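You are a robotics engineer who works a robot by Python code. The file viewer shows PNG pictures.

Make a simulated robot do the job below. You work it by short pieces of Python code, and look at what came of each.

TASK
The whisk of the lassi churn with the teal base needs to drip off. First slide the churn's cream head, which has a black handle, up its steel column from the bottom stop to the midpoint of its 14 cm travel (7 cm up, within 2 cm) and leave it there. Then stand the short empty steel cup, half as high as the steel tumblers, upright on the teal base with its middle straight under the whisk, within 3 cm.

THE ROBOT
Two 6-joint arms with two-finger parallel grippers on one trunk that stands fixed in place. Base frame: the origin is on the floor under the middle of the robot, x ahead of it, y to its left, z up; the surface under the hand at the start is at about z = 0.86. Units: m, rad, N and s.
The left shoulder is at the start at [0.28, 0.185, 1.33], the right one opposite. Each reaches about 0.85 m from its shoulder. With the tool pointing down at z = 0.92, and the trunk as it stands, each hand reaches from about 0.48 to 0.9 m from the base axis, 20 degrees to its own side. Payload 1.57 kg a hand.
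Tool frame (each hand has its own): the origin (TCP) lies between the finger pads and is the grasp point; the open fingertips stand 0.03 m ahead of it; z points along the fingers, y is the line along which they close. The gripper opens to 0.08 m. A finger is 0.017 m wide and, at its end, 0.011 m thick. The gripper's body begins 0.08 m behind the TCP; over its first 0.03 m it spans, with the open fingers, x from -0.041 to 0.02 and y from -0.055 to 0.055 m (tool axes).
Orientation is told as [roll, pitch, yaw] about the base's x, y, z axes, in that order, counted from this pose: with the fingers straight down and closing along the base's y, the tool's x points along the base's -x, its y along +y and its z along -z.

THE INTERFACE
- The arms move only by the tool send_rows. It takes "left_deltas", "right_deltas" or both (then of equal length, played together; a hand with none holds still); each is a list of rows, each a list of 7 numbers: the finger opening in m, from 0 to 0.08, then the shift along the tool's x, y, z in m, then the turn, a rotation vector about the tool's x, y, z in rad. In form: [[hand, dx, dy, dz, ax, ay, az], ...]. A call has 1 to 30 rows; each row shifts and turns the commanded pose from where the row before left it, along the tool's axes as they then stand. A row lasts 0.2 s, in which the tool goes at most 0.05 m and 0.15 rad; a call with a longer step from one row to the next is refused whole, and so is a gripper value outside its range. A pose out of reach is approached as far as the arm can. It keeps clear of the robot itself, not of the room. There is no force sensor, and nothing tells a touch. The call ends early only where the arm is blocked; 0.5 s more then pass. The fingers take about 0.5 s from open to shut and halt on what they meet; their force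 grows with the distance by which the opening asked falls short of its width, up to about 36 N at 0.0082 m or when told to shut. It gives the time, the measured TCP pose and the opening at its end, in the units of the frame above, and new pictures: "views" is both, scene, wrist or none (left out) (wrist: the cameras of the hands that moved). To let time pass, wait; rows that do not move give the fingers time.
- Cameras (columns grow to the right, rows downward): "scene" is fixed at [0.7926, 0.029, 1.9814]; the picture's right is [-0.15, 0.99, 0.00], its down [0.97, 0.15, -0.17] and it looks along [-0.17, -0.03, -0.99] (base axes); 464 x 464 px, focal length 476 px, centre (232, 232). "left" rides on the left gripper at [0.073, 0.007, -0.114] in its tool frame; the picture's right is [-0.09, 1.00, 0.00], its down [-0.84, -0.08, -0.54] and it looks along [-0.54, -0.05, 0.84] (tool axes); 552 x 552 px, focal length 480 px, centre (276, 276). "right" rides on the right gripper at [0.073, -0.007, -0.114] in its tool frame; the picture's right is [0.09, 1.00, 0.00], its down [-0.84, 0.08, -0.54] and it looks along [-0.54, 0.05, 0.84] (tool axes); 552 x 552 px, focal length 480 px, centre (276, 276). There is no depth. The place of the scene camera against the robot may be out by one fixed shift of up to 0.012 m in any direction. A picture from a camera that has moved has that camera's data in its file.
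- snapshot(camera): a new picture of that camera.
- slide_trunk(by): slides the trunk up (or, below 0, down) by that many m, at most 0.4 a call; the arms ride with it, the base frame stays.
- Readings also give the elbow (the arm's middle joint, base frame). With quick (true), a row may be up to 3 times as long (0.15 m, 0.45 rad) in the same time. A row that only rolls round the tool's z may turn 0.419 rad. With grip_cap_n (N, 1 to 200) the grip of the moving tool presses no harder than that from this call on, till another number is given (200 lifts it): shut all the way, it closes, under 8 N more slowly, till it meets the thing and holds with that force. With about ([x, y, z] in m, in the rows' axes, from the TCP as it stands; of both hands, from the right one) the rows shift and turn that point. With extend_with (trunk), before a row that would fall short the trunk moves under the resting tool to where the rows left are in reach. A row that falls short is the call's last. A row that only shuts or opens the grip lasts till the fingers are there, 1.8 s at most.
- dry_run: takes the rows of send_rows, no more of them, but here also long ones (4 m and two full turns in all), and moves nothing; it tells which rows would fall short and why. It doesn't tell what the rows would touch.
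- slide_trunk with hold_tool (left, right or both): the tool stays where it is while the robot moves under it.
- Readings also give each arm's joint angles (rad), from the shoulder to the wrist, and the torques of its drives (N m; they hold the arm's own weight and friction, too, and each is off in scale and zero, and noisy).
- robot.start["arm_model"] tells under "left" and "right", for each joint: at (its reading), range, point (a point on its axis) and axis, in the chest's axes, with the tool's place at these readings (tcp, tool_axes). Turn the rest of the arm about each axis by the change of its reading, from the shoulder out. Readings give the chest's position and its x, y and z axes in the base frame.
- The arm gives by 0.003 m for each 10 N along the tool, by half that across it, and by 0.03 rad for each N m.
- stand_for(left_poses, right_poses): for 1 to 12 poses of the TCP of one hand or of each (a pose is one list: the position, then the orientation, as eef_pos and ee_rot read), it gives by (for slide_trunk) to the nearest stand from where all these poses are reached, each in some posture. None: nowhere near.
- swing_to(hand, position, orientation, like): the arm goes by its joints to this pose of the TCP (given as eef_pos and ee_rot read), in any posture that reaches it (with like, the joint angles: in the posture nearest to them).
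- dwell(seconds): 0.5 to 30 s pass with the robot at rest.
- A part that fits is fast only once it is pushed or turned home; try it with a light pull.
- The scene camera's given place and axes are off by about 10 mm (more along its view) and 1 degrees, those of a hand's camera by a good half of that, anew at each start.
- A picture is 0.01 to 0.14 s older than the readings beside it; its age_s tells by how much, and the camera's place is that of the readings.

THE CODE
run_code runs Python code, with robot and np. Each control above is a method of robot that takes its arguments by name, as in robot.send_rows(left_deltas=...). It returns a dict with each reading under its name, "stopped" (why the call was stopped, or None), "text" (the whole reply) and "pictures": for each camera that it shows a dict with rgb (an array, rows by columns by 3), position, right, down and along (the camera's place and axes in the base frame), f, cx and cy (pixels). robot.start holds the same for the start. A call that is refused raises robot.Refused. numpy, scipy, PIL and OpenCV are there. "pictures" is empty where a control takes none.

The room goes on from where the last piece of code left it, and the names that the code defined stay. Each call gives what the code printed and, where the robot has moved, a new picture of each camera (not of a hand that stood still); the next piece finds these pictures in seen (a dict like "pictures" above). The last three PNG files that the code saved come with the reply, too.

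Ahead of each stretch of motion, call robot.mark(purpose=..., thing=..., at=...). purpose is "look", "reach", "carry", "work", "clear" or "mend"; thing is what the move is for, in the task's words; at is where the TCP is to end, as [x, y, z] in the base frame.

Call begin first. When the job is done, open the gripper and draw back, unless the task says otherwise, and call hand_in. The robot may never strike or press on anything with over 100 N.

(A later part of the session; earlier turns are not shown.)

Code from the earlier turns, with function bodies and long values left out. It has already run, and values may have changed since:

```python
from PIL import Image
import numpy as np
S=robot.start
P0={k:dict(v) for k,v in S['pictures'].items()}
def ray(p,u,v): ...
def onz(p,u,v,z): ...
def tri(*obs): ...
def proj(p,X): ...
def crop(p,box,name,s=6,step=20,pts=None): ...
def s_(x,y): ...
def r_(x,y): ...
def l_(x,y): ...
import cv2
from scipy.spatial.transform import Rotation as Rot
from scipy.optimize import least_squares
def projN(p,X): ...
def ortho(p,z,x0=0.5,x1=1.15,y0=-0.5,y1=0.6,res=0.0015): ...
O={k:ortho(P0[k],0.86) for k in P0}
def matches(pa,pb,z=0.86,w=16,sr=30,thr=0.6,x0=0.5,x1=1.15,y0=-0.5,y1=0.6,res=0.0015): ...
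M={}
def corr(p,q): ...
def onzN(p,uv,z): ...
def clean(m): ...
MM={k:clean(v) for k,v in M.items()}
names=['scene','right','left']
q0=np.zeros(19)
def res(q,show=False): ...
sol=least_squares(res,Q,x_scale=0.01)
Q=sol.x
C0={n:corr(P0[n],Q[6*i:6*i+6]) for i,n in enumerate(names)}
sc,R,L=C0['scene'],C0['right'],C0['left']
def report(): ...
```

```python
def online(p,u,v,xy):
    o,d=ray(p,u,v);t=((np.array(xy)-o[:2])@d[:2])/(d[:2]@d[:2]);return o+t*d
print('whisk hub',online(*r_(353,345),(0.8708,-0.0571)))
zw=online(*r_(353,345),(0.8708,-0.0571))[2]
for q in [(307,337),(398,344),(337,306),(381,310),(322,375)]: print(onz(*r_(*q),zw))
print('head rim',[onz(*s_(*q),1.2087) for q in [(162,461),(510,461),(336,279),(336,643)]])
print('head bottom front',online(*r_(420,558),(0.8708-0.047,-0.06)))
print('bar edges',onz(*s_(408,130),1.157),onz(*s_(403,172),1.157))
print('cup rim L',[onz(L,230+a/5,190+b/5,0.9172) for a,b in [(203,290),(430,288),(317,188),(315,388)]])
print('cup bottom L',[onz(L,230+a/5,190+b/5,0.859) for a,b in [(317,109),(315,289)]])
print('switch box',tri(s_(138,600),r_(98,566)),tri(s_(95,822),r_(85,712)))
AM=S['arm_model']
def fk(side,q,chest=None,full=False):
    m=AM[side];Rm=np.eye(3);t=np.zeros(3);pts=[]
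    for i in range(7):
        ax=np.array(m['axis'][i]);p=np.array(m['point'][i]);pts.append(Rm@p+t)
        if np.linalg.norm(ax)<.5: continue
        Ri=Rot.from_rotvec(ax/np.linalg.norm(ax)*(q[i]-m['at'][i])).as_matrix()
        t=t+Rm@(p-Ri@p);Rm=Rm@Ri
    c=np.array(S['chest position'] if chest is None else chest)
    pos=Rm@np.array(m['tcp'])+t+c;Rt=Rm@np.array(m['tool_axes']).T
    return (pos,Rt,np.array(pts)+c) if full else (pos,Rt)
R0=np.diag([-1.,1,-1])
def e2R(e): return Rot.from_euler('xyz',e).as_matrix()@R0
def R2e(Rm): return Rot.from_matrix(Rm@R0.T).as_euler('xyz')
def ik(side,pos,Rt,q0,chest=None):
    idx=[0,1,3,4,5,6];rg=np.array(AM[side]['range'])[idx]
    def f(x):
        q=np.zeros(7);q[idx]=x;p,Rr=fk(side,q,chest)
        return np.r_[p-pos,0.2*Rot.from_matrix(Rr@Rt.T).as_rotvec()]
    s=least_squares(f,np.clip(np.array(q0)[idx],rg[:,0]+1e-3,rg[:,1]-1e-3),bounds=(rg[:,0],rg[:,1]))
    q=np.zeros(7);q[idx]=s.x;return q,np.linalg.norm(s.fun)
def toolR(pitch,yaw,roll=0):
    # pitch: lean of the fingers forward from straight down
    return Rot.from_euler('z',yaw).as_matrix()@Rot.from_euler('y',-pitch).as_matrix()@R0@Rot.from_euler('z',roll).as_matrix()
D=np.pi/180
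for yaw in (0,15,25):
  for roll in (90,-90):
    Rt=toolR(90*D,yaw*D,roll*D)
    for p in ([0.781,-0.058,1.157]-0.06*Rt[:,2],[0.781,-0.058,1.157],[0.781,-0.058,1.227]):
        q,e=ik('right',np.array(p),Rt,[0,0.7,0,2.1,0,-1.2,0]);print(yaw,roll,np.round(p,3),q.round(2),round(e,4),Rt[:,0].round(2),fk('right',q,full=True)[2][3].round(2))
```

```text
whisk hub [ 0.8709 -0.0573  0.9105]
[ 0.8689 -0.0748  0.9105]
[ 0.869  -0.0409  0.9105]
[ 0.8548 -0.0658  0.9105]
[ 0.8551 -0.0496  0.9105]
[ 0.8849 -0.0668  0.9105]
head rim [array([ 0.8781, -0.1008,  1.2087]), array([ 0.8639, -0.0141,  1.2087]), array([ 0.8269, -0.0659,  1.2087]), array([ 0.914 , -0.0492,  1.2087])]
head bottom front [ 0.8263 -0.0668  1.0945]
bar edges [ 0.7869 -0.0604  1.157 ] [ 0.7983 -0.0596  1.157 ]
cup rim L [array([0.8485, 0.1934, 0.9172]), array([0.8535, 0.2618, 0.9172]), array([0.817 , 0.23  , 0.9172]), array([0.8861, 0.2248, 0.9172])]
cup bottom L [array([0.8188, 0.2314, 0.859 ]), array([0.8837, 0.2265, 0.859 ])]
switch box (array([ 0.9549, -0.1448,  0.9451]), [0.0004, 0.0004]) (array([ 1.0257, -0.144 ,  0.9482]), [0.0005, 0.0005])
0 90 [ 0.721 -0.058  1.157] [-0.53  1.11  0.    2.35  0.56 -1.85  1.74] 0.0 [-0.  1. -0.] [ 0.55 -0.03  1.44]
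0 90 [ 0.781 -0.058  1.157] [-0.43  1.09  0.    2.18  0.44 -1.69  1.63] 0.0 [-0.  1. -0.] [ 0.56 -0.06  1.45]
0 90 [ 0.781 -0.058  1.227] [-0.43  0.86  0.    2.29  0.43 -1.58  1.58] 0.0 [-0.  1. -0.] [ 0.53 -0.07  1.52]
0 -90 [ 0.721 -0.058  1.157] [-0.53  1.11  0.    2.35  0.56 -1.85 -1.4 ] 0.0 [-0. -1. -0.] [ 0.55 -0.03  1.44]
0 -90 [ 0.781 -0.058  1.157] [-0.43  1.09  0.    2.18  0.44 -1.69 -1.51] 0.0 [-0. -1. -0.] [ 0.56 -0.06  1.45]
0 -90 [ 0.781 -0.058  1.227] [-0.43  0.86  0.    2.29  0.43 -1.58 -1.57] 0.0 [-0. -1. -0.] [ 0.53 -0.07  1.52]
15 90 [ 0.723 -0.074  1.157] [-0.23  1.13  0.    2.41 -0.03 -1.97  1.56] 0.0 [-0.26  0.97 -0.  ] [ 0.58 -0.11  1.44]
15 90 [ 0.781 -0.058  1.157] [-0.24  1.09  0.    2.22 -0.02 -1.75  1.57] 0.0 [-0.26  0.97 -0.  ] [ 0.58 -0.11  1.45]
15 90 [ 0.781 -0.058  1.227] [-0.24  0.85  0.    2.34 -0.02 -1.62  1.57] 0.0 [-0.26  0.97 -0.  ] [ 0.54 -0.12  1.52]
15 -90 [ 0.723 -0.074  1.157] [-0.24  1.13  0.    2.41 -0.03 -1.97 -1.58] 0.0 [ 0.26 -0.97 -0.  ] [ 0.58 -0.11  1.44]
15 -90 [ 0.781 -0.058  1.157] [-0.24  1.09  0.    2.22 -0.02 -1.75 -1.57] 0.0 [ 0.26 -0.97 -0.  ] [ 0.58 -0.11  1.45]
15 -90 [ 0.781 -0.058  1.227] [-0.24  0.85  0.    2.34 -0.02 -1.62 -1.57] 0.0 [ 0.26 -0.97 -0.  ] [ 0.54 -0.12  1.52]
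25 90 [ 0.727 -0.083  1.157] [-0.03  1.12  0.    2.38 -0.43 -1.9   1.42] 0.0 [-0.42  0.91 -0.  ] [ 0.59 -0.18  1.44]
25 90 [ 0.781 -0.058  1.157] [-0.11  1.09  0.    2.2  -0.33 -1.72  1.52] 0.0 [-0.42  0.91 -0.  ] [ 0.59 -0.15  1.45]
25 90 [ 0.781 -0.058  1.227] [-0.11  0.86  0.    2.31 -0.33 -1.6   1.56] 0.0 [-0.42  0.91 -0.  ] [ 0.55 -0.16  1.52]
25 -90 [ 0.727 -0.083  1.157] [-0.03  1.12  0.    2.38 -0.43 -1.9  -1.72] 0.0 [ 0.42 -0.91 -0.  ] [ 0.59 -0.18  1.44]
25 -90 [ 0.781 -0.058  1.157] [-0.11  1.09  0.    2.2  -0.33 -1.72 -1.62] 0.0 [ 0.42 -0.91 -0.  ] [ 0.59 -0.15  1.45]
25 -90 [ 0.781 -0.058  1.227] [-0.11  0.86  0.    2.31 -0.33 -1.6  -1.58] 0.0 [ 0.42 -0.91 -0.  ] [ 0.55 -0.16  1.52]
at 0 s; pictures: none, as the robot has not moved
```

```python
qR0=np.array(S['right_joint angles'])
for pitch,yaw,roll,back in [(80,0,-90,0.07),(80,10,-90,0.07),(80,0,90,0.07)]:
    Rt=toolR(pitch*D,yaw*D,roll*D);g=np.array([0.793,-0.058,1.157])-0.012*Rt[:,2]
    pre=g-back*Rt[:,2]
    q1,e=ik('right',pre,Rt,[0,0.7,0,2.1,0,-1.2,0]);print(pitch,yaw,roll,pre,q1.round(2),R2e(Rt))
    for s in np.linspace(0,1,11):
        p,Rr,pts=fk('right',qR0+(q1-qR0)*s,full=True)
        print('  ',round(s,1),p.round(3),'tip',(p+0.03*Rr[:,2]).round(3),'wrist',pts[5].round(2),'elbow',pts[3].round(2))
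```

```text
80 0 -90 [ 0.7122 -0.058   1.1712] [-0.55  0.92  0.    2.47  0.54 -1.61 -1.44] [-1.3963 -0.      1.5708]
   0.0 [ 0.583 -0.177  1.393] tip [ 0.583 -0.177  1.363] wrist [ 0.58 -0.18  1.62] elbow [ 0.29 -0.19  1.66]
   0.1 [ 0.634 -0.147  1.348] tip [ 0.638 -0.145  1.319] wrist [ 0.6  -0.16  1.57] elbow [ 0.32 -0.18  1.66]
   0.2 [ 0.676 -0.117  1.307] tip [ 0.684 -0.114  1.278] wrist [ 0.62 -0.14  1.52] elbow [ 0.36 -0.18  1.65]
   0.3 [ 0.709 -0.09   1.269] tip [ 0.72  -0.086  1.241] wrist [ 0.62 -0.12  1.47] elbow [ 0.39 -0.17  1.64]
   0.4 [ 0.733 -0.07   1.235] tip [ 0.748 -0.065  1.21 ] wrist [ 0.62 -0.1   1.43] elbow [ 0.42 -0.15  1.63]
   0.5 [ 0.749 -0.057  1.206] tip [ 0.767 -0.052  1.183] wrist [ 0.61 -0.09  1.38] elbow [ 0.44 -0.14  1.62]
   0.6 [ 0.756 -0.05   1.183] tip [ 0.777 -0.047  1.162] wrist [ 0.6  -0.07  1.34] elbow [ 0.46 -0.12  1.6 ]
   0.7 [ 0.756 -0.05   1.167] tip [ 0.78  -0.048  1.15 ] wrist [ 0.57 -0.06  1.3 ] elbow [ 0.48 -0.1   1.58]
   0.8 [ 0.748 -0.053  1.16 ] tip [ 0.774 -0.052  1.146] wrist [ 0.55 -0.06  1.27] elbow [ 0.5  -0.08  1.55]
   0.9 [ 0.733 -0.057  1.161] tip [ 0.762 -0.057  1.151] wrist [ 0.52 -0.06  1.24] elbow [ 0.51 -0.06  1.53]
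   1.0 [ 0.712 -0.058  1.171] tip [ 0.742 -0.058  1.166] wrist [ 0.49 -0.06  1.21] elbow [ 0.52 -0.04  1.5 ]
80 10 -90 [ 0.7135 -0.072   1.1712] [-0.34  0.93  0.    2.53  0.16 -1.71 -1.52] [-1.3963 -0.      1.7453]
   0.0 [ 0.583 -0.177  1.393] tip [ 0.583 -0.177  1.363] wrist [ 0.58 -0.18  1.62] elbow [ 0.29 -0.19  1.66]
   0.1 [ 0.636 -0.161  1.346] tip [ 0.64  -0.16   1.317] wrist [ 0.6  -0.17  1.57] elbow [ 0.33 -0.18  1.66]
   0.2 [ 0.679 -0.144  1.303] tip [ 0.688 -0.143  1.274] wrist [ 0.62 -0.15  1.52] elbow [ 0.36 -0.18  1.65]
   0.3 [ 0.714 -0.128  1.264] tip [ 0.726 -0.126  1.236] wrist [ 0.62 -0.14  1.47] elbow [ 0.39 -0.17  1.64]
   0.4 [ 0.739 -0.114  1.23 ] tip [ 0.755 -0.111  1.204] wrist [ 0.62 -0.13  1.42] elbow [ 0.42 -0.16  1.63]
   0.5 [ 0.756 -0.101  1.202] tip [ 0.775 -0.098  1.179] wrist [ 0.61 -0.12  1.37] elbow [ 0.45 -0.15  1.61]
   0.6 [ 0.763 -0.092  1.181] tip [ 0.785 -0.088  1.161] wrist [ 0.6  -0.12  1.33] elbow [ 0.47 -0.14  1.6 ]
   0.7 [ 0.762 -0.084  1.167] tip [ 0.786 -0.081  1.15 ] wrist [ 0.58 -0.11  1.29] elbow [ 0.5  -0.13  1.58]
   0.8 [ 0.753 -0.079  1.161] tip [ 0.779 -0.075  1.148] wrist [ 0.55 -0.11  1.26] elbow [ 0.52 -0.12  1.55]
   0.9 [ 0.736 -0.075  1.163] tip [ 0.765 -0.071  1.153] wrist [ 0.53 -0.11  1.23] elbow [ 0.53 -0.11  1.53]
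   1.0 [ 0.713 -0.072  1.171] tip [ 0.743 -0.067  1.166] wrist [ 0.5  -0.11  1.21] elbow [ 0.55 -0.09  1.5 ]
80 0 90 [ 0.7122 -0.058   1.1712] [-0.54  0.92  0.    2.47  0.54 -1.61  1.7 ] [ 1.3963 -0.     -1.5708]
   0.0 [ 0.583 -0.177  1.393] tip [ 0.583 -0.177  1.363] wrist [ 0.58 -0.18  1.62] elbow [ 0.29 -0.19  1.66]
   0.1 [ 0.634 -0.147  1.348] tip [ 0.638 -0.145  1.319] wrist [ 0.6  -0.16  1.57] elbow [ 0.32 -0.18  1.66]
   0.2 [ 0.676 -0.117  1.307] tip [ 0.684 -0.114  1.278] wrist [ 0.62 -0.14  1.52] elbow [ 0.36 -0.18  1.65]
   0.3 [ 0.709 -0.09   1.269] tip [ 0.72  -0.086  1.241] wrist [ 0.62 -0.12  1.47] elbow [ 0.39 -0.17  1.64]
   0.4 [ 0.733 -0.07   1.235] tip [ 0.748 -0.065  1.209] wrist [ 0.62 -0.1   1.43] elbow [ 0.42 -0.15  1.63]
   0.5 [ 0.749 -0.057  1.206] tip [ 0.767 -0.052  1.183] wrist [ 0.61 -0.09  1.38] elbow [ 0.44 -0.14  1.62]
   0.6 [ 0.756 -0.05   1.183] tip [ 0.777 -0.047  1.162] wrist [ 0.6  -0.07  1.34] elbow [ 0.46 -0.12  1.6 ]
   0.7 [ 0.756 -0.05   1.167] tip [ 0.78  -0.048  1.15 ] wrist [ 0.57 -0.06  1.3 ] elbow [ 0.48 -0.1   1.58]
   0.8 [ 0.748 -0.053  1.16 ] tip [ 0.774 -0.052  1.146] wrist [ 0.55 -0.06  1.27] elbow [ 0.5  -0.08  1.55]
   0.9 [ 0.733 -0.057  1.161] tip [ 0.762 -0.057  1.151] wrist [ 0.52 -0.06  1.24] elbow [ 0.51 -0.06  1.53]
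   1.0 [ 0.712 -0.058  1.171] tip [ 0.742 -0.058  1.166] wrist [ 0.49 -0.06  1.21] elbow [ 0.52 -0.04  1.5 ]
at 0 s; pictures: none, as the robot has not moved
```

```python
def rows_from(poses,grips):
    rows=[]
    for (p0,Ra),(p1,Rb),g in zip(poses[:-1],poses[1:],grips):
        rows.append([float(g),*(Ra.T@(p1-p0)).tolist(),*Rot.from_matrix(Ra.T@Rb).as_rotvec().tolist()])
    return rows
def chk(rows):
    a=np.array(rows);print(len(rows),'max step',np.linalg.norm(a[:,1:4],axis=1).max().round(4),'max turn',np.linalg.norm(a[:,4:],axis=1).max().round(4))
def sm(s): s=np.clip(s,0,1);return s*s*(3-2*s)
def trap(N,a=0.25):
    t=(np.arange(N)+.5)/N;v=np.minimum(1,np.minimum(t/a,(1-t)/a));v=np.sin(v*np.pi/2);return np.r_[0,np.cumsum(v)/v.sum()]
def cur(r,side): return np.array(r[side+'_eef_pos']),e2R(r[side+'_ee_rot'])
BAR=np.array([0.7928,-0.058,1.157])
RtH=toolR(80*D,0,-90*D);gH=BAR-0.012*RtH[:,2];preH=gH-0.06*RtH[:,2]
q1,e=ik('right',preH,RtH,[0,0.7,0,2.1,0,-1.2,0]);print(q1)
N=20;ss=trap(N);poses=[]
for s in ss:
    w=np.array([s,s,0,1-(1-s)**2.6,sm((s-0.5)/0.5),s,s])
    q=qR0+(q1-qR0)*w;p,Rr,pts=fk('right',q,full=True);poses.append((p,Rr))
    print(round(s,2),p.round(3),(p+0.03*Rr[:,2]).round(3),q.round(2))
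poses[0]=cur(S,'right')
rowsA=rows_from(poses,np.linspace(0.08,0.045,N));chk(rowsA)
print(robot.dry_run(right_deltas=rowsA)['text'])
```

```text
[-0.5258  0.9232  0.      2.4379  0.5171 -1.5868 -1.4612]
0.0 [ 0.583 -0.177  1.393] [ 0.583 -0.177  1.363] [-0.03 -0.07  0.    1.91  0.    1.3   0.03]
0.01 [ 0.586 -0.175  1.387] [ 0.586 -0.175  1.357] [-0.03 -0.06  0.    1.92  0.    1.28  0.02]
0.04 [ 0.595 -0.171  1.368] [ 0.595 -0.17   1.338] [-0.05 -0.03  0.    1.96  0.    1.2  -0.03]
0.08 [ 0.607 -0.163  1.339] [ 0.608 -0.163  1.309] [-0.07  0.01  0.    2.01  0.    1.07 -0.09]
0.13 [ 0.62  -0.153  1.306] [ 0.622 -0.153  1.276] [-0.1   0.06  0.    2.07  0.    0.91 -0.17]
0.19 [ 0.632 -0.141  1.272] [ 0.636 -0.14   1.242] [-0.13  0.12  0.    2.14  0.    0.74 -0.26]
0.26 [ 0.643 -0.128  1.241] [ 0.649 -0.127  1.212] [-0.16  0.18  0.    2.19  0.    0.56 -0.35]
0.32 [ 0.653 -0.115  1.215] [ 0.661 -0.114  1.186] [-0.19  0.24  0.    2.24  0.    0.39 -0.44]
0.38 [ 0.662 -0.101  1.192] [ 0.672 -0.099  1.164] [-0.22  0.31  0.    2.28  0.    0.21 -0.53]
0.44 [ 0.67  -0.087  1.173] [ 0.682 -0.084  1.146] [-0.25  0.37  0.    2.32  0.    0.03 -0.62]
0.5 [ 0.679 -0.072  1.159] [ 0.692 -0.068  1.133] [-0.28  0.43  0.    2.35  0.   -0.14 -0.72]
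0.56 [ 0.686 -0.058  1.148] [ 0.702 -0.053  1.123] [-0.31  0.49  0.    2.38  0.02 -0.32 -0.81]
0.62 [ 0.695 -0.049  1.141] [ 0.713 -0.043  1.118] [-0.34  0.55  0.    2.4   0.08 -0.49 -0.9 ]
0.68 [ 0.704 -0.045  1.137] [ 0.725 -0.041  1.116] [-0.37  0.61  0.    2.41  0.16 -0.67 -0.99]
0.74 [ 0.713 -0.048  1.137] [ 0.736 -0.045  1.118] [-0.4   0.67  0.    2.42  0.25 -0.85 -1.08]
0.81 [ 0.72  -0.055  1.14 ] [ 0.745 -0.053  1.124] [-0.43  0.73  0.    2.43  0.34 -1.02 -1.17]
0.87 [ 0.724 -0.063  1.146] [ 0.751 -0.062  1.133] [-0.46  0.79  0.    2.44  0.42 -1.2  -1.26]
0.92 [ 0.725 -0.066  1.154] [ 0.754 -0.066  1.144] [-0.49  0.84  0.    2.44  0.48 -1.35 -1.34]
0.96 [ 0.724 -0.064  1.162] [ 0.753 -0.064  1.155] [-0.51  0.89  0.    2.44  0.51 -1.48 -1.41]
0.99 [ 0.723 -0.06   1.168] [ 0.752 -0.06   1.162] [-0.52  0.91  0.    2.44  0.52 -1.56 -1.45]
1.0 [ 0.722 -0.058  1.17 ] [ 0.751 -0.058  1.164] [-0.53  0.92  0.    2.44  0.52 -1.59 -1.46]
20 max step 0.038 max turn 0.1568
every row is in reach
at 0 s; pictures: scene
```

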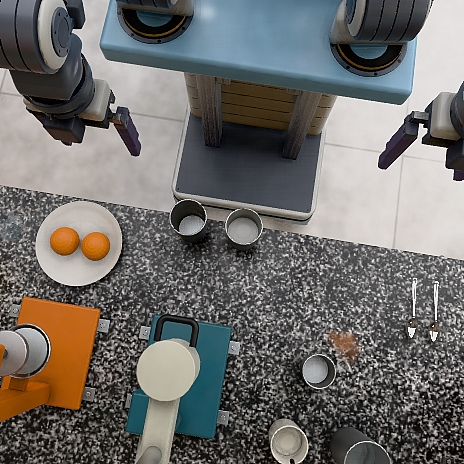

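```python
p0,Rs=cur(S,'right')
N=22;ss=trap(N);poses=[];q=qR0.copy()
for s in ss:
    p=p0+(preH-p0)*s
    p=p+np.array([0.012,0,-0.012])*np.sin(np.pi*s)
    yaw=np.arctan2(p[1]+0.1857,p[0]-0.28)*sm(s/0.2)*(1-sm((s-0.6)/0.4))
    Rr=toolR(80*D*s,yaw,-90*D*s)
    q,e=ik('right',p,Rr,q);poses.append((p,Rr));print(round(s,2),p.round(3),q.round(2),round(e,4))
poses[0]=cur(S,'right')
rowsA=rows_from(poses,np.linspace(0.08,0.045,N));chk(rowsA)
print(robot.dry_run(right_deltas=rowsA)['text'])
```

```text
0.0 [ 0.584 -0.176  1.393] [-0.03 -0.07  0.    1.91  0.    1.3   0.03] 0.0
0.01 [ 0.585 -0.175  1.391] [-0.03 -0.07  0.    1.92 -0.    1.28  0.02] 0.0
0.03 [ 0.589 -0.173  1.385] [-0.04 -0.07  0.    1.94 -0.    1.23 -0.01] 0.0
0.07 [ 0.596 -0.168  1.375] [-0.06 -0.08  0.    1.99 -0.    1.14 -0.06] 0.0
0.11 [ 0.604 -0.163  1.363] [-0.07 -0.09  0.    2.05 -0.01  1.03 -0.14] 0.0
0.17 [ 0.613 -0.156  1.349] [-0.09 -0.1   0.    2.11 -0.    0.89 -0.25] 0.0
0.22 [ 0.622 -0.15   1.335] [-0.1  -0.1   0.    2.18  0.    0.75 -0.35] 0.0
0.28 [ 0.632 -0.143  1.321] [-0.12 -0.09  0.    2.24  0.    0.6  -0.44] 0.0
0.33 [ 0.64  -0.137  1.308] [-0.14 -0.07  0.    2.31 -0.    0.44 -0.52] 0.0
0.39 [ 0.649 -0.13   1.295] [-0.15 -0.05  0.    2.37 -0.    0.27 -0.61] 0.0
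0.44 [ 0.657 -0.124  1.282] [-0.16 -0.01  0.    2.43 -0.    0.1  -0.7 ] 0.0
0.5 [ 0.665 -0.117  1.269] [-0.18  0.04  0.    2.48  0.   -0.08 -0.79] 0.0
0.56 [ 0.672 -0.111  1.257] [-0.19  0.1   0.    2.53  0.   -0.26 -0.87] 0.0
0.61 [ 0.68  -0.104  1.245] [-0.2   0.18  0.    2.57  0.   -0.45 -0.96] 0.0003
0.67 [ 0.686 -0.097  1.234] [-0.23  0.26  0.    2.57  0.04 -0.6  -1.06] 0.0066
0.72 [ 0.693 -0.091  1.222] [-0.27  0.36  0.    2.57  0.12 -0.76 -1.17] 0.0106
0.78 [ 0.699 -0.084  1.211] [-0.33  0.47  0.    2.57  0.22 -0.96 -1.25] 0.0111
0.83 [ 0.705 -0.078  1.201] [-0.39  0.6   0.    2.57  0.31 -1.17 -1.31] 0.0063
0.89 [ 0.71  -0.071  1.191] [-0.44  0.71  0.    2.55  0.38 -1.35 -1.35] 0.0
0.93 [ 0.715 -0.066  1.182] [-0.49  0.8   0.    2.51  0.45 -1.45 -1.39] 0.0
0.97 [ 0.719 -0.062  1.175] [-0.51  0.87  0.    2.47  0.49 -1.53 -1.43] 0.0
0.99 [ 0.721 -0.059  1.171] [-0.52  0.91  0.    2.45  0.51 -1.57 -1.45] 0.0
1.0 [ 0.722 -0.058  1.17 ] [-0.53  0.92  0.    2.44  0.52 -1.59 -1.46] 0.0
22 max step 0.0181 max turn 0.1426
right hand would fall short: row 14, 15, 16, 17, 18 (row 14: joint 3 at its end (1 is at the shoulder); short by 0.014 m and 0.122 rad; another posture of the arm reaches the last pose; with extend_with the robot looks for a place from which the rows are in reach)
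at 0 s; pictures: scene
```

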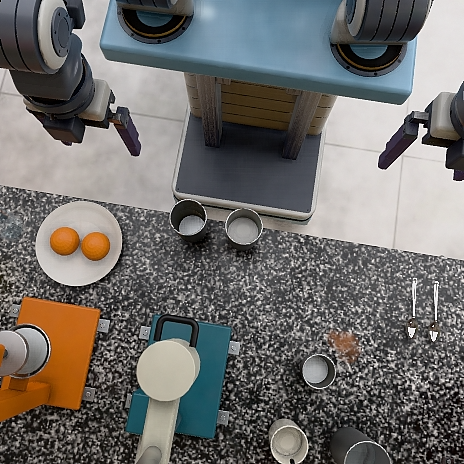

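```python
poses=[];q=qR0.copy()
for s in ss:
    p=p0+(preH-p0)*np.array([1-(1-s)**1.9,s,1-(1-s)**2.2])
    yaw=np.arctan2(p[1]+0.1857,p[0]-0.28)*sm(s/0.2)*(1-sm((s-0.6)/0.4))
    Rr=toolR(80*D*s,yaw,-90*D*s)
    q,e=ik('right',p,Rr,q);poses.append((p,Rr));print(round(s,2),p.round(3),q.round(2),round(e,4))
poses[0]=cur(S,'right')
rowsA=rows_from(poses,np.linspace(0.08,0.045,N));chk(rowsA)
print(robot.dry_run(right_deltas=rowsA)['text'])
```

```text
0.0 [ 0.584 -0.176  1.393] [-0.03 -0.07  0.    1.91  0.    1.3   0.03] 0.0
0.01 [ 0.586 -0.175  1.389] [-0.03 -0.07  0.    1.92 -0.    1.28  0.02] 0.0
0.03 [ 0.592 -0.173  1.378] [-0.04 -0.06  0.    1.96 -0.    1.21 -0.01] 0.0
0.07 [ 0.601 -0.168  1.361] [-0.06 -0.06  0.    2.01 -0.    1.09 -0.06] 0.0
0.11 [ 0.612 -0.163  1.34 ] [-0.07 -0.04  0.    2.08 -0.01  0.95 -0.15] 0.0
0.17 [ 0.624 -0.156  1.319] [-0.09 -0.03  0.    2.15 -0.    0.79 -0.25] 0.0
0.22 [ 0.636 -0.15   1.298] [-0.1   0.    0.    2.22  0.    0.61 -0.35] 0.0
0.28 [ 0.648 -0.143  1.278] [-0.12  0.03  0.    2.28  0.    0.44 -0.44] 0.0
0.33 [ 0.658 -0.137  1.261] [-0.13  0.07  0.    2.34 -0.    0.26 -0.52] 0.0
0.39 [ 0.668 -0.13   1.245] [-0.14  0.12  0.    2.39 -0.    0.08 -0.61] 0.0
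0.44 [ 0.677 -0.124  1.231] [-0.16  0.18  0.    2.44  0.   -0.09 -0.7 ] 0.0
0.5 [ 0.685 -0.117  1.218] [-0.17  0.24  0.    2.47  0.   -0.27 -0.79] 0.0
0.56 [ 0.692 -0.111  1.207] [-0.18  0.31  0.    2.5   0.   -0.45 -0.87] 0.0
0.61 [ 0.699 -0.104  1.197] [-0.19  0.39  0.    2.53  0.   -0.63 -0.96] 0.0
0.67 [ 0.705 -0.097  1.189] [-0.22  0.47  0.    2.54  0.03 -0.8  -1.05] 0.0
0.72 [ 0.71  -0.091  1.183] [-0.25  0.55  0.    2.55  0.09 -0.96 -1.14] 0.0
0.78 [ 0.714 -0.084  1.178] [-0.31  0.63  0.    2.54  0.17 -1.12 -1.21] 0.0
0.83 [ 0.717 -0.078  1.174] [-0.37  0.71  0.    2.53  0.27 -1.26 -1.28] 0.0
0.89 [ 0.72  -0.071  1.171] [-0.43  0.78  0.    2.5   0.36 -1.37 -1.34] 0.0
0.93 [ 0.721 -0.066  1.17 ] [-0.48  0.84  0.    2.48  0.44 -1.46 -1.39] 0.0
0.97 [ 0.722 -0.062  1.17 ] [-0.51  0.89  0.    2.46  0.49 -1.53 -1.43] 0.0
0.99 [ 0.722 -0.059  1.17 ] [-0.52  0.91  0.    2.44  0.51 -1.57 -1.45] 0.0
1.0 [ 0.722 -0.058  1.17 ] [-0.53  0.92  0.    2.44  0.52 -1.59 -1.46] 0.0
22 max step 0.0257 max turn 0.1412
every row is in reach
at 0 s; pictures: scene
```

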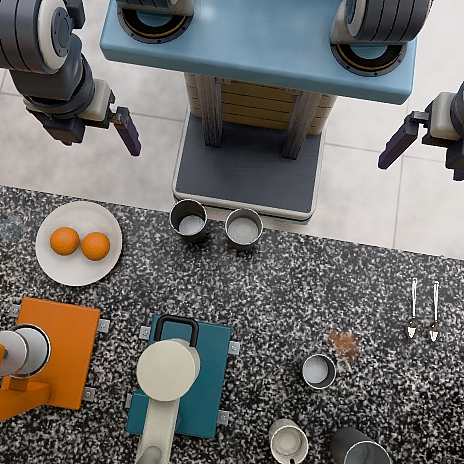

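```python
robot.mark(purpose='reach',thing="black handle of the churn's cream head",at=gH.tolist())
r1=robot.send_rows(right_deltas=rowsA,views='both');print(r1['text'])
```

```text
clock: 5.0
left_eef_pos: [0.5645, 0.2273, 1.4378]
left_ee_rot: [0.0, 0.002, 0.0]
left_gripper_width: 0.0799
left_joint angles: [0.152, -0.124, 0.0, 1.808, 0.0, 1.459, -0.152]
left_joint torques: [-0.12, -5.44, 0.21, -5.6, -0.02, 0.02, -0.03]
left_elbow: [0.2757, 0.1845, 1.6598]
right_eef_pos: [0.7214, -0.0568, 1.1691]
right_ee_rot: [-1.4, 0.0, 1.572]
right_gripper_width: 0.0451
right_joint angles: [-0.525, 0.923, 0.0, 2.442, 0.515, -1.593, -1.459]
right_joint torques: [-0.12, -12.44, 0.25, -0.9, 0.21, -1.13, -0.02]
right_elbow: [0.5258, -0.0431, 1.4999]
right joints allow a turn about the tool's z of: [4.363, -1.396]
trunk travel left (down, up): [-0.925, 0.065]
chest position: [0.2802, -0.0006, 1.3307]
chest axes: [[1.0, 0.0, -0.0001], [0.0, 1.0, -0.0001], [0.0001, 0.0001, 1.0]]
at 5 s; pictures: scene, right
```

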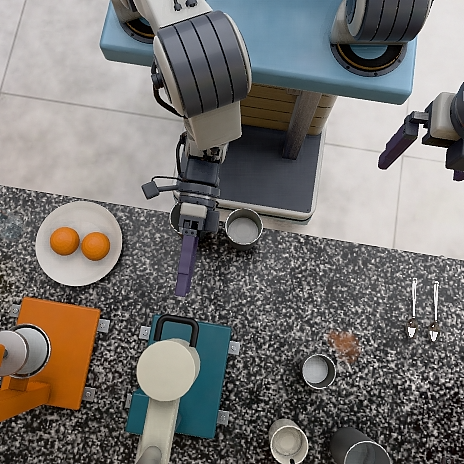

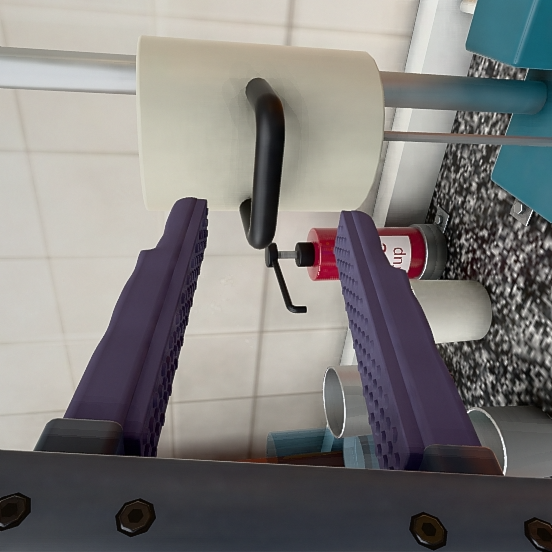

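```python
QC={n:Q[6*i:6*i+6] for i,n in enumerate(names)}
def cam(n,src=None): return corr((src or seen)[n],QC[n])
R1=cam('right');SC1=cam('scene');L1=corr(robot.snapshot(camera='left')['pictures']['left'],QC['left'])
def circ(c,r,n=48): t=np.linspace(0,2*np.pi,n,endpoint=False);return np.array(c)+np.stack([r*np.cos(t),r*np.sin(t),0*t],1)
def line(a,b,n=15): return np.linspace(a,b,n)
def model(dz=0):
    return np.concatenate([line([0.7928,-0.078,1.157+dz],[0.7928,-0.038,1.157+dz]),line([0.805,-0.0871,1.157+dz],[0.832,-0.0871,1.157+dz],6),line([0.805,-0.0279,1.157+dz],[0.832,-0.0279,1.157+dz],6),circ([0.8708,-0.0573,1.2087+dz],0.044),circ([0.8708,-0.0573,1.097+dz],0.044),line([0.8708,-0.0573,0.91+dz],[0.8708,-0.0573,1.09+dz])])
crop(R1,(100,10,460,290),'a.png',3,pts=projN(R1,model()))
print('root R',tri(s_(283,280),r_(369,730),(R1,256,90)))
```

```text
root R (array([ 0.8313, -0.087 ,  1.1612]), [0.0012, 0.0018, 0.0012])
at 5 s; pictures: a.png
```

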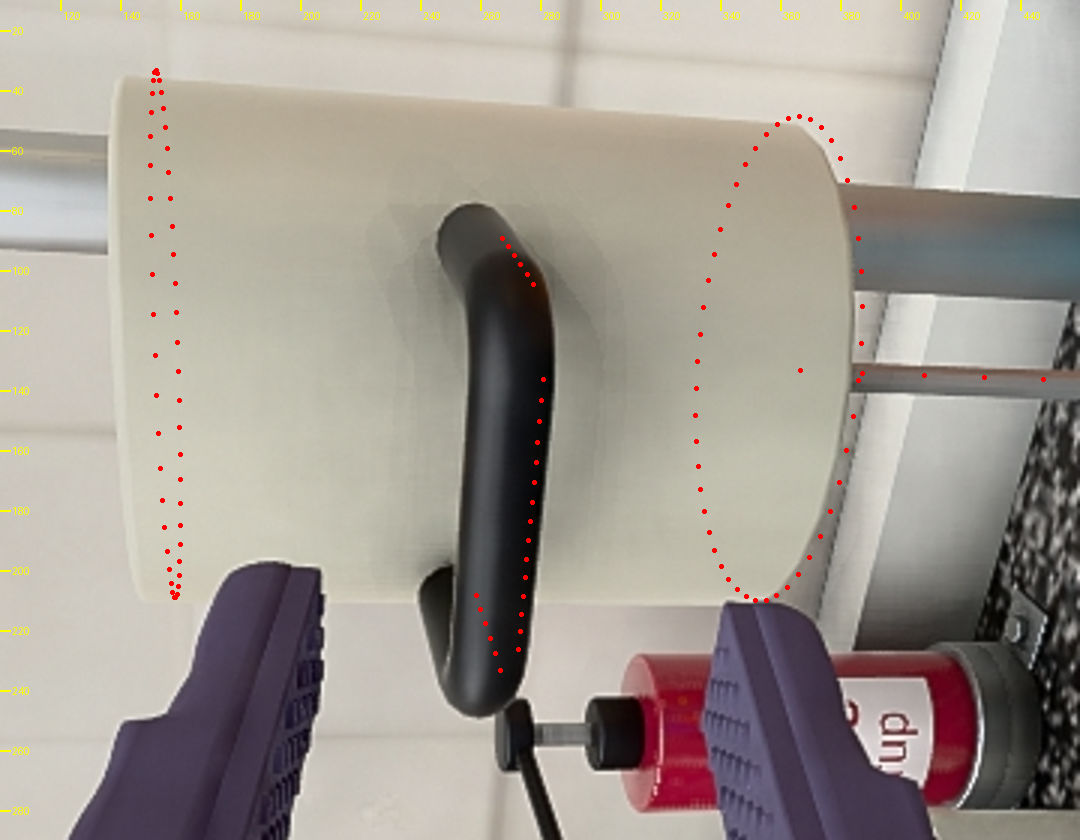

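```python
def seg(pa,Ra,pb,Rb,N,a=0.35):
    rv=Rot.from_matrix(Ra.T@Rb).as_rotvec()
    return [(pa+(pb-pa)*s,Ra@Rot.from_rotvec(rv*s).as_matrix()) for s in trap(N,a)]
BAR=np.array([0.792,-0.0575,1.1615]);gH=BAR-0.012*RtH[:,2]
pa,Ra=cur(r1,'right')
ps=seg(pa,Ra,gH,RtH,5)
rows=rows_from(ps,[0.045,0.045,0.04,0.035,0.03])+[[0,0,0,0,0,0,0]];chk(rows)
robot.mark(purpose='reach',thing="black handle of the churn's cream head",at=gH.tolist())
r2=robot.send_rows(right_deltas=rows,views='both');print(r2['text'])
```

```text
6 max step 0.0155 max turn 0.001
clock: 7.5
left_eef_pos: [0.5645, 0.2272, 1.4379]
left_ee_rot: [0.0, 0.002, 0.0]
left_gripper_width: 0.0799
left_joint angles: [0.152, -0.124, 0.0, 1.806, 0.0, 1.459, -0.152]
left_joint torques: [-0.09, -5.55, 0.15, -5.7, -0.02, 0.02, -0.03]
left_elbow: [0.2757, 0.1845, 1.6598]
right_eef_pos: [0.7791, -0.0579, 1.1619]
right_ee_rot: [-1.392, 0.002, 1.569]
right_gripper_width: 0.0115
right_joint angles: [-0.429, 0.939, 0.0, 2.26, 0.426, -1.445, -1.55]
right_joint torques: [0.12, -17.55, 0.27, -4.42, 0.17, -2.32, -0.06]
right_elbow: [0.5391, -0.0668, 1.4952]
right joints allow a turn about the tool's z of: [4.538, -1.396]
trunk travel left (down, up): [-0.925, 0.065]
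chest position: [0.2803, -0.0007, 1.3306]
chest axes: [[1.0, 0.0, -0.0001], [0.0, 1.0, 0.0], [0.0001, 0.0, 1.0]]
at 7 s; pictures: scene, right
```

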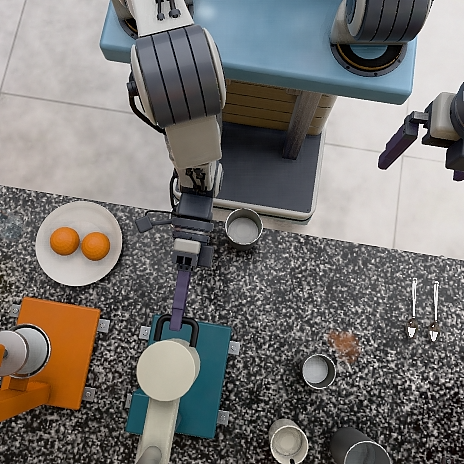

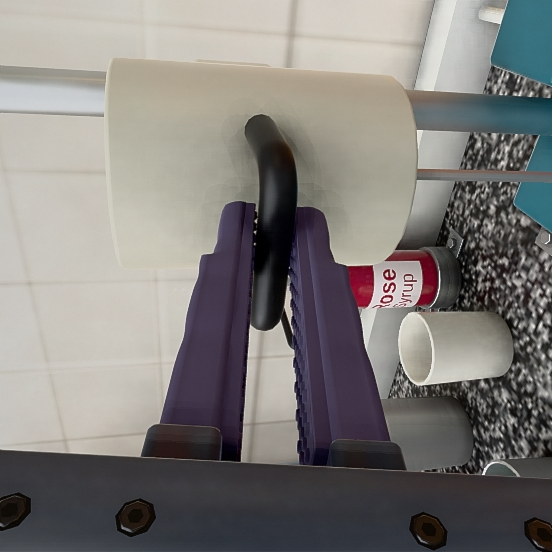

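```python
L2=corr(robot.snapshot(camera='left')['pictures']['left'],QC['left']);R2=cam('right');SC2=cam('scene')
z_start=r2['right_eef_pos'][2]
robot.mark(purpose='work',thing="slide the churn's cream head 7 cm up its column",at=(gH+[0,0,0.07]).tolist())
ps=seg(gH,RtH,gH+[0,0,0.009],RtH,2)
r3=robot.send_rows(right_deltas=rows_from(ps,[0]*2));print(r3['right_eef_pos'],r3['right_ee_rot'],r3['right_joint torques'],r3['stopped'])
if r3['right_eef_pos'][2]-z_start>0.004 and not r3['stopped']:
    ps=seg(gH+[0,0,0.009],RtH,gH+[0,0,0.071],RtH,8)
    r4=robot.send_rows(right_deltas=rows_from(ps,[0]*8),views='both');print(r4['text'])
```

```text
[0.7793, -0.0584, 1.1702] [-1.378, 0.005, 1.571] [0.57, -24.31, 0.36, -7.41, 0.39, -5.84, -0.02] None
clock: 10.7
left_eef_pos: [0.5645, 0.2289, 1.438]
left_ee_rot: [0.0, 0.003, 0.0]
left_gripper_width: 0.0799
left_joint angles: [0.152, -0.124, 0.0, 1.806, 0.0, 1.459, -0.152]
left_joint torques: [-0.27, -5.75, 0.16, -5.51, -0.03, 0.01, 0.0]
left_elbow: [0.2757, 0.1845, 1.6598]
right_eef_pos: [0.7791, -0.0591, 1.2331]
right_ee_rot: [-1.375, 0.004, 1.571]
right_gripper_width: 0.0115
right_joint angles: [-0.428, 0.679, 0.0, 2.339, 0.443, -1.262, -1.63]
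right_joint torques: [0.64, -24.07, 0.29, -10.33, -0.13, -6.3, 0.04]
right_elbow: [0.4933, -0.0907, 1.5625]
right joints allow a turn about the tool's z of: [4.538, -1.396]
trunk travel left (down, up): [-0.925, 0.065]
chest position: [0.2804, -0.0009, 1.3291]
chest axes: [[1.0, 0.0, -0.0006], [0.0, 1.0, 0.0], [0.0006, 0.0, 1.0]]
at 11 s; pictures: scene, right
```

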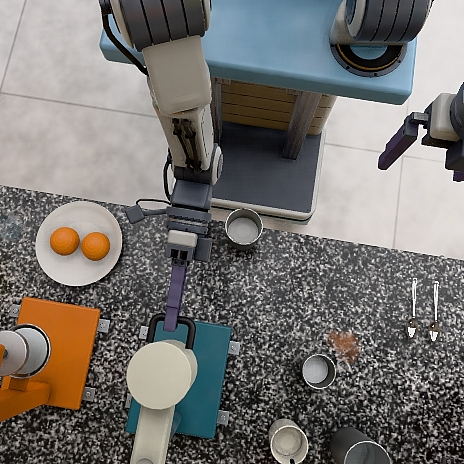

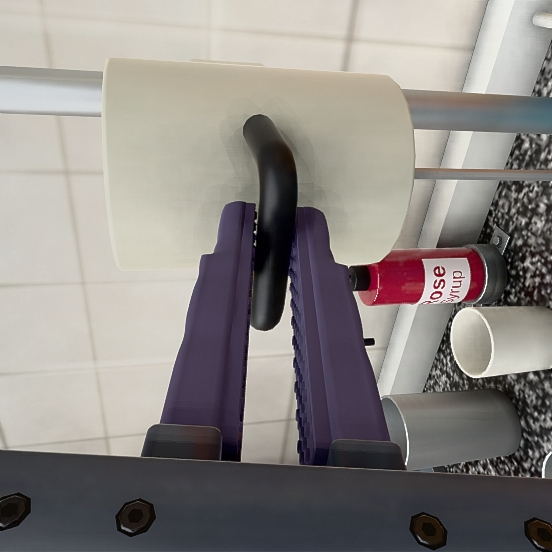

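```python
L4=corr(robot.snapshot(camera='left')['pictures']['left'],QC['left']);R4=cam('right');SC4=cam('scene')
crop(SC4,(110,310,230,430),'a.png',7,pts=projN(SC4,circ([0.8708,-0.0571,1.2087+0.07],0.044)))
crop(L4,(0,300,200,500),'b.png',4)
crop(L2,(0,300,200,500),'c.png',4)
```

```text
at 11 s; pictures: a.png, b.png, c.png
```

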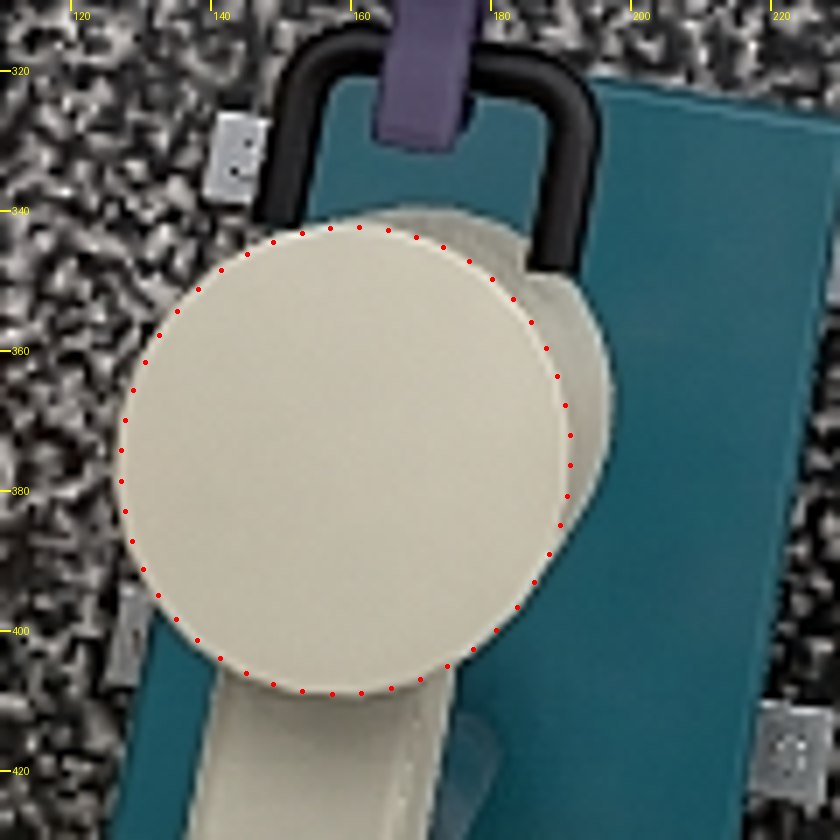

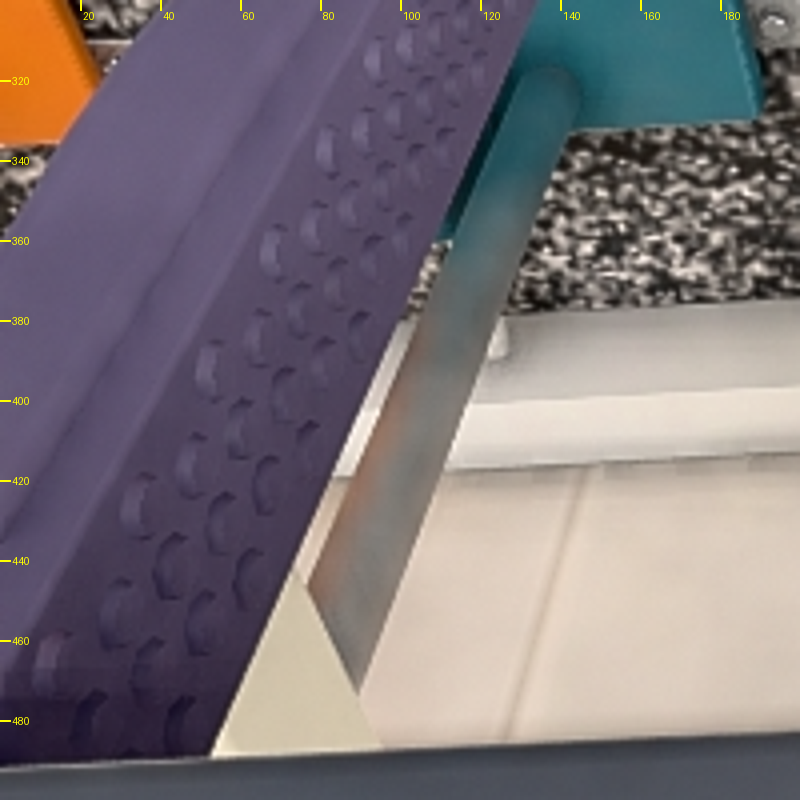

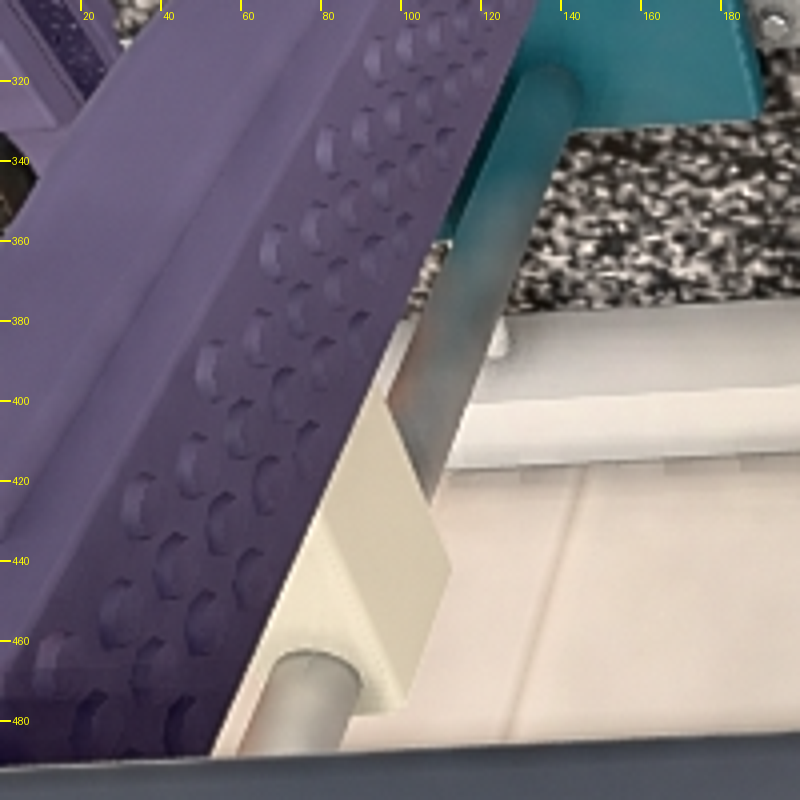

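```python
def bez(P,s):
    P=[np.array(x,float) for x in P]
    while len(P)>1: P=[a+(b-a)*s for a,b in zip(P[:-1],P[1:])]
    return P[0]
def bezpath(P,N,a=0.3):
    u=np.linspace(0,1,400);X=np.array([bez(P,s) for s in u]);l=np.r_[0,np.cumsum(np.linalg.norm(np.diff(X,axis=0),axis=1))];l/=l[-1]
    ss=trap(N,a);return [bez(P,np.interp(s,l,u)) for s in ss],ss
def camrel(side):
    p,Rt=cur(S,side);c=C0[side]
    return Rt.T@(c['position']-p),Rt.T@np.array([c['right'],c['down'],c['along']]).T
def camat(side,p,Rt):
    t,Rc=camrel(side);A=Rt@Rc
    return dict(position=p+Rt@t,right=A[:,0],down=A[:,1],along=A[:,2],f=479.7,cx=276,cy=276)
gT=gH+[0,0,0.071]
endR=np.array([0.70,-0.27,1.19])
pp,ss=bezpath([gT,gT-0.085*RtH[:,2]+[0,0,-0.005],[0.715,-0.12,1.20],endR],12)
q=np.array(r4['right_joint angles']);poses=[]
for p,s in zip(pp,ss):
    k=sm((s-0.12)/0.88);Rr=toolR((80-22*k)*D,10*k*D,-90*D);poses.append((p,Rr))
    q,e=ik('right',p,Rr,q);print(p.round(3),q.round(2),round(e,4))
c=camat('right',*poses[-1]);print(projN(c,[[0.871,-0.057,0.98],[0.871,-0.057,0.878],[0.871,-0.057,1.1]]))
rowsB=[[0.045,0,0,0,0,0,0]]+rows_from(poses,[0.045]*3+list(np.linspace(0.045,0.08,6))+[0.08]*3);chk(rowsB)
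print(robot.dry_run(right_deltas=rowsB)['text'])
```

```text
[ 0.78  -0.058  1.235] [-0.43  0.7   0.    2.33  0.44 -1.29 -1.62] 0.0
[ 0.774 -0.058  1.235] [-0.44  0.69  0.    2.35  0.45 -1.31 -1.61] 0.0
[ 0.758 -0.059  1.236] [-0.46  0.68  0.    2.41  0.46 -1.35 -1.6 ] 0.0
[ 0.735 -0.069  1.233] [-0.46  0.67  0.    2.49  0.46 -1.41 -1.56] 0.0
[ 0.72  -0.09   1.226] [-0.4   0.67  0.    2.57  0.38 -1.45 -1.54] 0.0014
[ 0.713 -0.115  1.217] [-0.3   0.67  0.    2.57  0.28 -1.4  -1.55] 0.0152
[ 0.709 -0.142  1.21 ] [-0.14  0.63  0.    2.57  0.08 -1.28 -1.57] 0.0223
[ 0.707 -0.169  1.204] [ 0.03  0.58  0.    2.57 -0.15 -1.15 -1.56] 0.0212
[ 0.706 -0.196  1.198] [ 0.18  0.55  0.    2.57 -0.34 -1.06 -1.55] 0.0141
[ 0.704 -0.223  1.195] [ 0.29  0.53  0.    2.57 -0.47 -1.01 -1.54] 0.0044
[ 0.702 -0.247  1.192] [ 0.38  0.53  0.    2.55 -0.58 -0.96 -1.53] 0.0
[ 0.701 -0.264  1.19 ] [ 0.45  0.53  0.    2.52 -0.66 -0.94 -1.51] 0.0
[ 0.7  -0.27  1.19] [ 0.47  0.53  0.    2.52 -0.68 -0.94 -1.5 ] 0.0
[[328.1103 275.1632]
 [400.7023 254.1756]
 [220.8584 306.1716]]
13 max step 0.0277 max turn 0.0759
right hand would fall short: row 5, 6, 7, 8, 9, 10, 11, 12, 13 (row 5: joint 3 at its end (1 is at the shoulder); short by 0.006 m and 0.0 rad; another posture of the arm reaches the last pose; with extend_with the robot looks for a place from which the rows are in reach)
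at 11 s; pictures: scene
```

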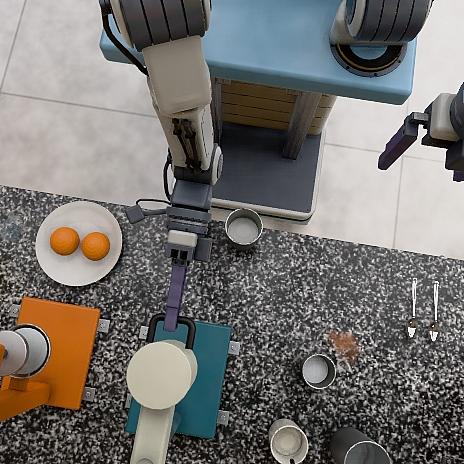

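```python
endR=np.array([0.725,-0.23,1.16])
pp,ss=bezpath([gT,gT-0.075*RtH[:,2]+[0,0,-0.008],[0.735,-0.10,1.19],endR],11)
q=np.array(r4['right_joint angles']);poses=[]
for p,s in zip(pp,ss):
    k=sm((s-0.15)/0.85);Rr=toolR((80-15*k)*D,0,-90*D);poses.append((p,Rr))
    q,e=ik('right',p,Rr,q);print(p.round(3),q.round(2),round(e,4))
c=camat('right',*poses[-1]);print(projN(c,[[0.871,-0.057,0.98],[0.871,-0.057,0.878],[0.871,-0.057,1.1]]))
rowsB=[[0.045,0,0,0,0,0,0]]+rows_from(poses,[0.045]*3+list(np.linspace(0.05,0.08,6))+[0.08]*2);chk(rowsB)
print(robot.dry_run(right_deltas=rowsB)['text'])
```

```text
[ 0.78  -0.058  1.235] [-0.43  0.7   0.    2.33  0.44 -1.29 -1.62] 0.0
[ 0.774 -0.058  1.235] [-0.44  0.69  0.    2.35  0.45 -1.31 -1.61] 0.0
[ 0.757 -0.06   1.234] [-0.46  0.69  0.    2.41  0.46 -1.35 -1.59] 0.0
[ 0.738 -0.07   1.227] [-0.46  0.7   0.    2.48  0.45 -1.43 -1.55] 0.0
[ 0.729 -0.09   1.213] [-0.4   0.73  0.    2.52  0.39 -1.47 -1.53] 0.0
[ 0.727 -0.113  1.201] [-0.31  0.74  0.    2.55  0.3  -1.46 -1.53] 0.0
[ 0.727 -0.136  1.19 ] [-0.21  0.74  0.    2.56  0.2  -1.43 -1.54] 0.0
[ 0.727 -0.16   1.18 ] [-0.11  0.73  0.    2.56  0.1  -1.37 -1.55] 0.0
[ 0.727 -0.185  1.172] [-0.    0.73  0.    2.55  0.   -1.31 -1.57] 0.0
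[ 0.726 -0.208  1.166] [ 0.09  0.73  0.    2.54 -0.09 -1.28 -1.58] 0.0
[ 0.725 -0.224  1.161] [ 0.16  0.74  0.    2.53 -0.15 -1.27 -1.59] 0.0
[ 0.725 -0.23   1.16 ] [ 0.18  0.74  0.    2.53 -0.17 -1.27 -1.6 ] 0.0
[[374.6421 319.493 ]
 [462.3694 297.7692]
 [246.3977 351.2501]]
12 max step 0.0258 max turn 0.0527
every row is in reach
at 11 s; pictures: scene
```

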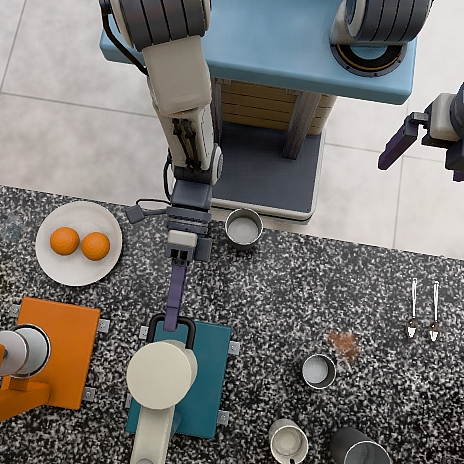

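```python
endR=np.array([0.715,-0.22,1.15])
pp,ss=bezpath([gT,gT-0.075*RtH[:,2]+[0,0,-0.008],[0.735,-0.10,1.185],endR],11)
q=np.array(r4['right_joint angles']);poses=[]
for p,s in zip(pp,ss):
    k=sm((s-0.15)/0.85);Rr=toolR((80-29*k)*D,0,-90*D);poses.append((p,Rr))
    q,e=ik('right',p,Rr,q);print(p.round(3),q.round(2),round(e,4))
c=camat('right',*poses[-1]);print(projN(c,[[0.871,-0.057,0.98],[0.871,-0.057,0.878],[0.871,-0.057,1.1]]))
rowsB=[[0.045,0,0,0,0,0,0]]+rows_from(poses,[0.045]*3+list(np.linspace(0.05,0.08,6))+[0.08]*2);chk(rowsB)
t=robot.dry_run(right_deltas=rowsB)['text'];print(t)
if 'every row is in reach' in t:
    robot.mark(purpose='clear',thing="black handle of the churn's cream head",at=endR.tolist())
    r5=robot.send_rows(right_deltas=rowsB,views='both');print(r5['text'])
```

```text
[ 0.78  -0.058  1.235] [-0.43  0.7   0.    2.33  0.44 -1.29 -1.62] 0.0
[ 0.774 -0.058  1.235] [-0.44  0.69  0.    2.35  0.45 -1.31 -1.61] 0.0
[ 0.758 -0.059  1.234] [-0.46  0.69  0.    2.41  0.46 -1.35 -1.59] 0.0
[ 0.738 -0.069  1.226] [-0.46  0.7   0.    2.48  0.46 -1.42 -1.56] 0.0
[ 0.729 -0.087  1.212] [-0.4   0.71  0.    2.52  0.4  -1.42 -1.53] 0.0
[ 0.726 -0.108  1.198] [-0.32  0.69  0.    2.55  0.31 -1.35 -1.54] 0.0
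[ 0.724 -0.13   1.185] [-0.23  0.66  0.    2.55  0.22 -1.23 -1.55] 0.0
[ 0.723 -0.153  1.174] [-0.13  0.62  0.    2.54  0.13 -1.08 -1.57] 0.0
[ 0.721 -0.177  1.165] [-0.04  0.6   0.    2.52  0.04 -0.95 -1.57] 0.0
[ 0.718 -0.199  1.157] [ 0.05  0.59  0.    2.51 -0.05 -0.87 -1.57] 0.0
[ 0.716 -0.214  1.152] [ 0.11  0.6   0.    2.5  -0.11 -0.85 -1.56] 0.0
[ 0.715 -0.22   1.15 ] [ 0.13  0.6   0.    2.5  -0.13 -0.85 -1.56] 0.0
[[297.5265 291.5007]
 [373.3794 260.2968]
 [176.603  341.2453]]
12 max step 0.0254 max turn 0.1018
every row is in reach
clock: 13.7
left_eef_pos: [0.5652, 0.2281, 1.4382]
left_ee_rot: [0.0, 0.002, 0.0]
left_gripper_width: 0.0799
left_joint angles: [0.152, -0.124, 0.0, 1.808, 0.0, 1.459, -0.152]
left_joint torques: [-0.26, -5.67, 0.18, -5.74, -0.05, 0.03, -0.01]
left_elbow: [0.2757, 0.1845, 1.6598]
right_eef_pos: [0.7157, -0.2223, 1.1506]
right_ee_rot: [-0.893, -0.006, 1.572]
right_gripper_width: 0.0798
right_joint angles: [0.141, 0.597, 0.0, 2.501, -0.154, -0.852, -1.555]
right_joint torques: [0.07, -11.8, 0.34, -2.43, 0.06, -0.87, -0.07]
right_elbow: [0.4895, -0.2149, 1.5852]
right joints allow a turn about the tool's z of: [4.538, -1.396]
trunk travel left (down, up): [-0.925, 0.065]
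chest position: [0.2804, -0.0003, 1.33]
chest axes: [[1.0, 0.0, -0.0001], [0.0, 1.0, 0.0], [0.0001, 0.0, 1.0]]
at 14 s; pictures: scene, right
```

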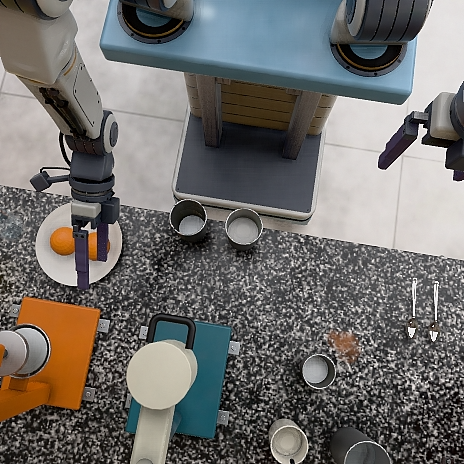

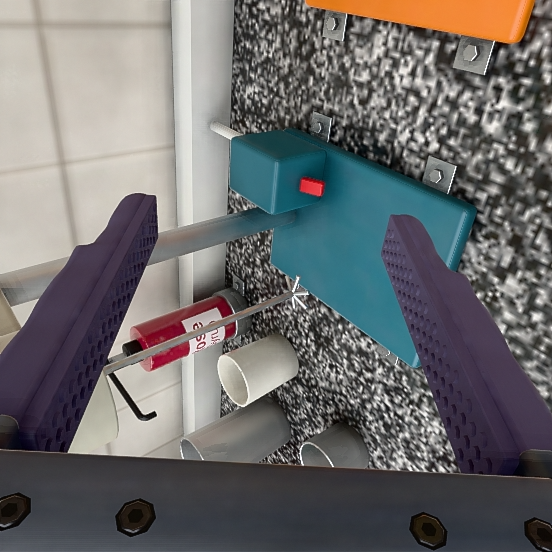

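```python
R5=cam('right');SC5=cam('scene')
print('whisk',online(R5,297.5,292,(0.8708,-0.0573)))
print('screw',tri(s_(211,233),r_(89,180),l_(222,204),(R5,438,176)))
def rect(z,x0=0.797,x1=1.027,y0=-0.144,y1=0.030): 
    c=[[x0,y0,z],[x1,y0,z],[x1,y1,z],[x0,y1,z]]
    return np.concatenate([line(c[i],c[(i+1)%4],20) for i in range(4)])
crop(R5,(260,110,500,400),'a.png',4,pts=projN(R5,np.concatenate([rect(0.858),rect(0.878)])))
crop(R5,(260,110,500,400),'b.png',4)
```

```text
whisk [ 0.8721 -0.0586  0.9817]
screw (array([ 0.8355, -0.158 ,  0.8654]), [0.0004, 0.0009, 0.0005, 0.0012])
at 14 s; pictures: a.png, b.png
```

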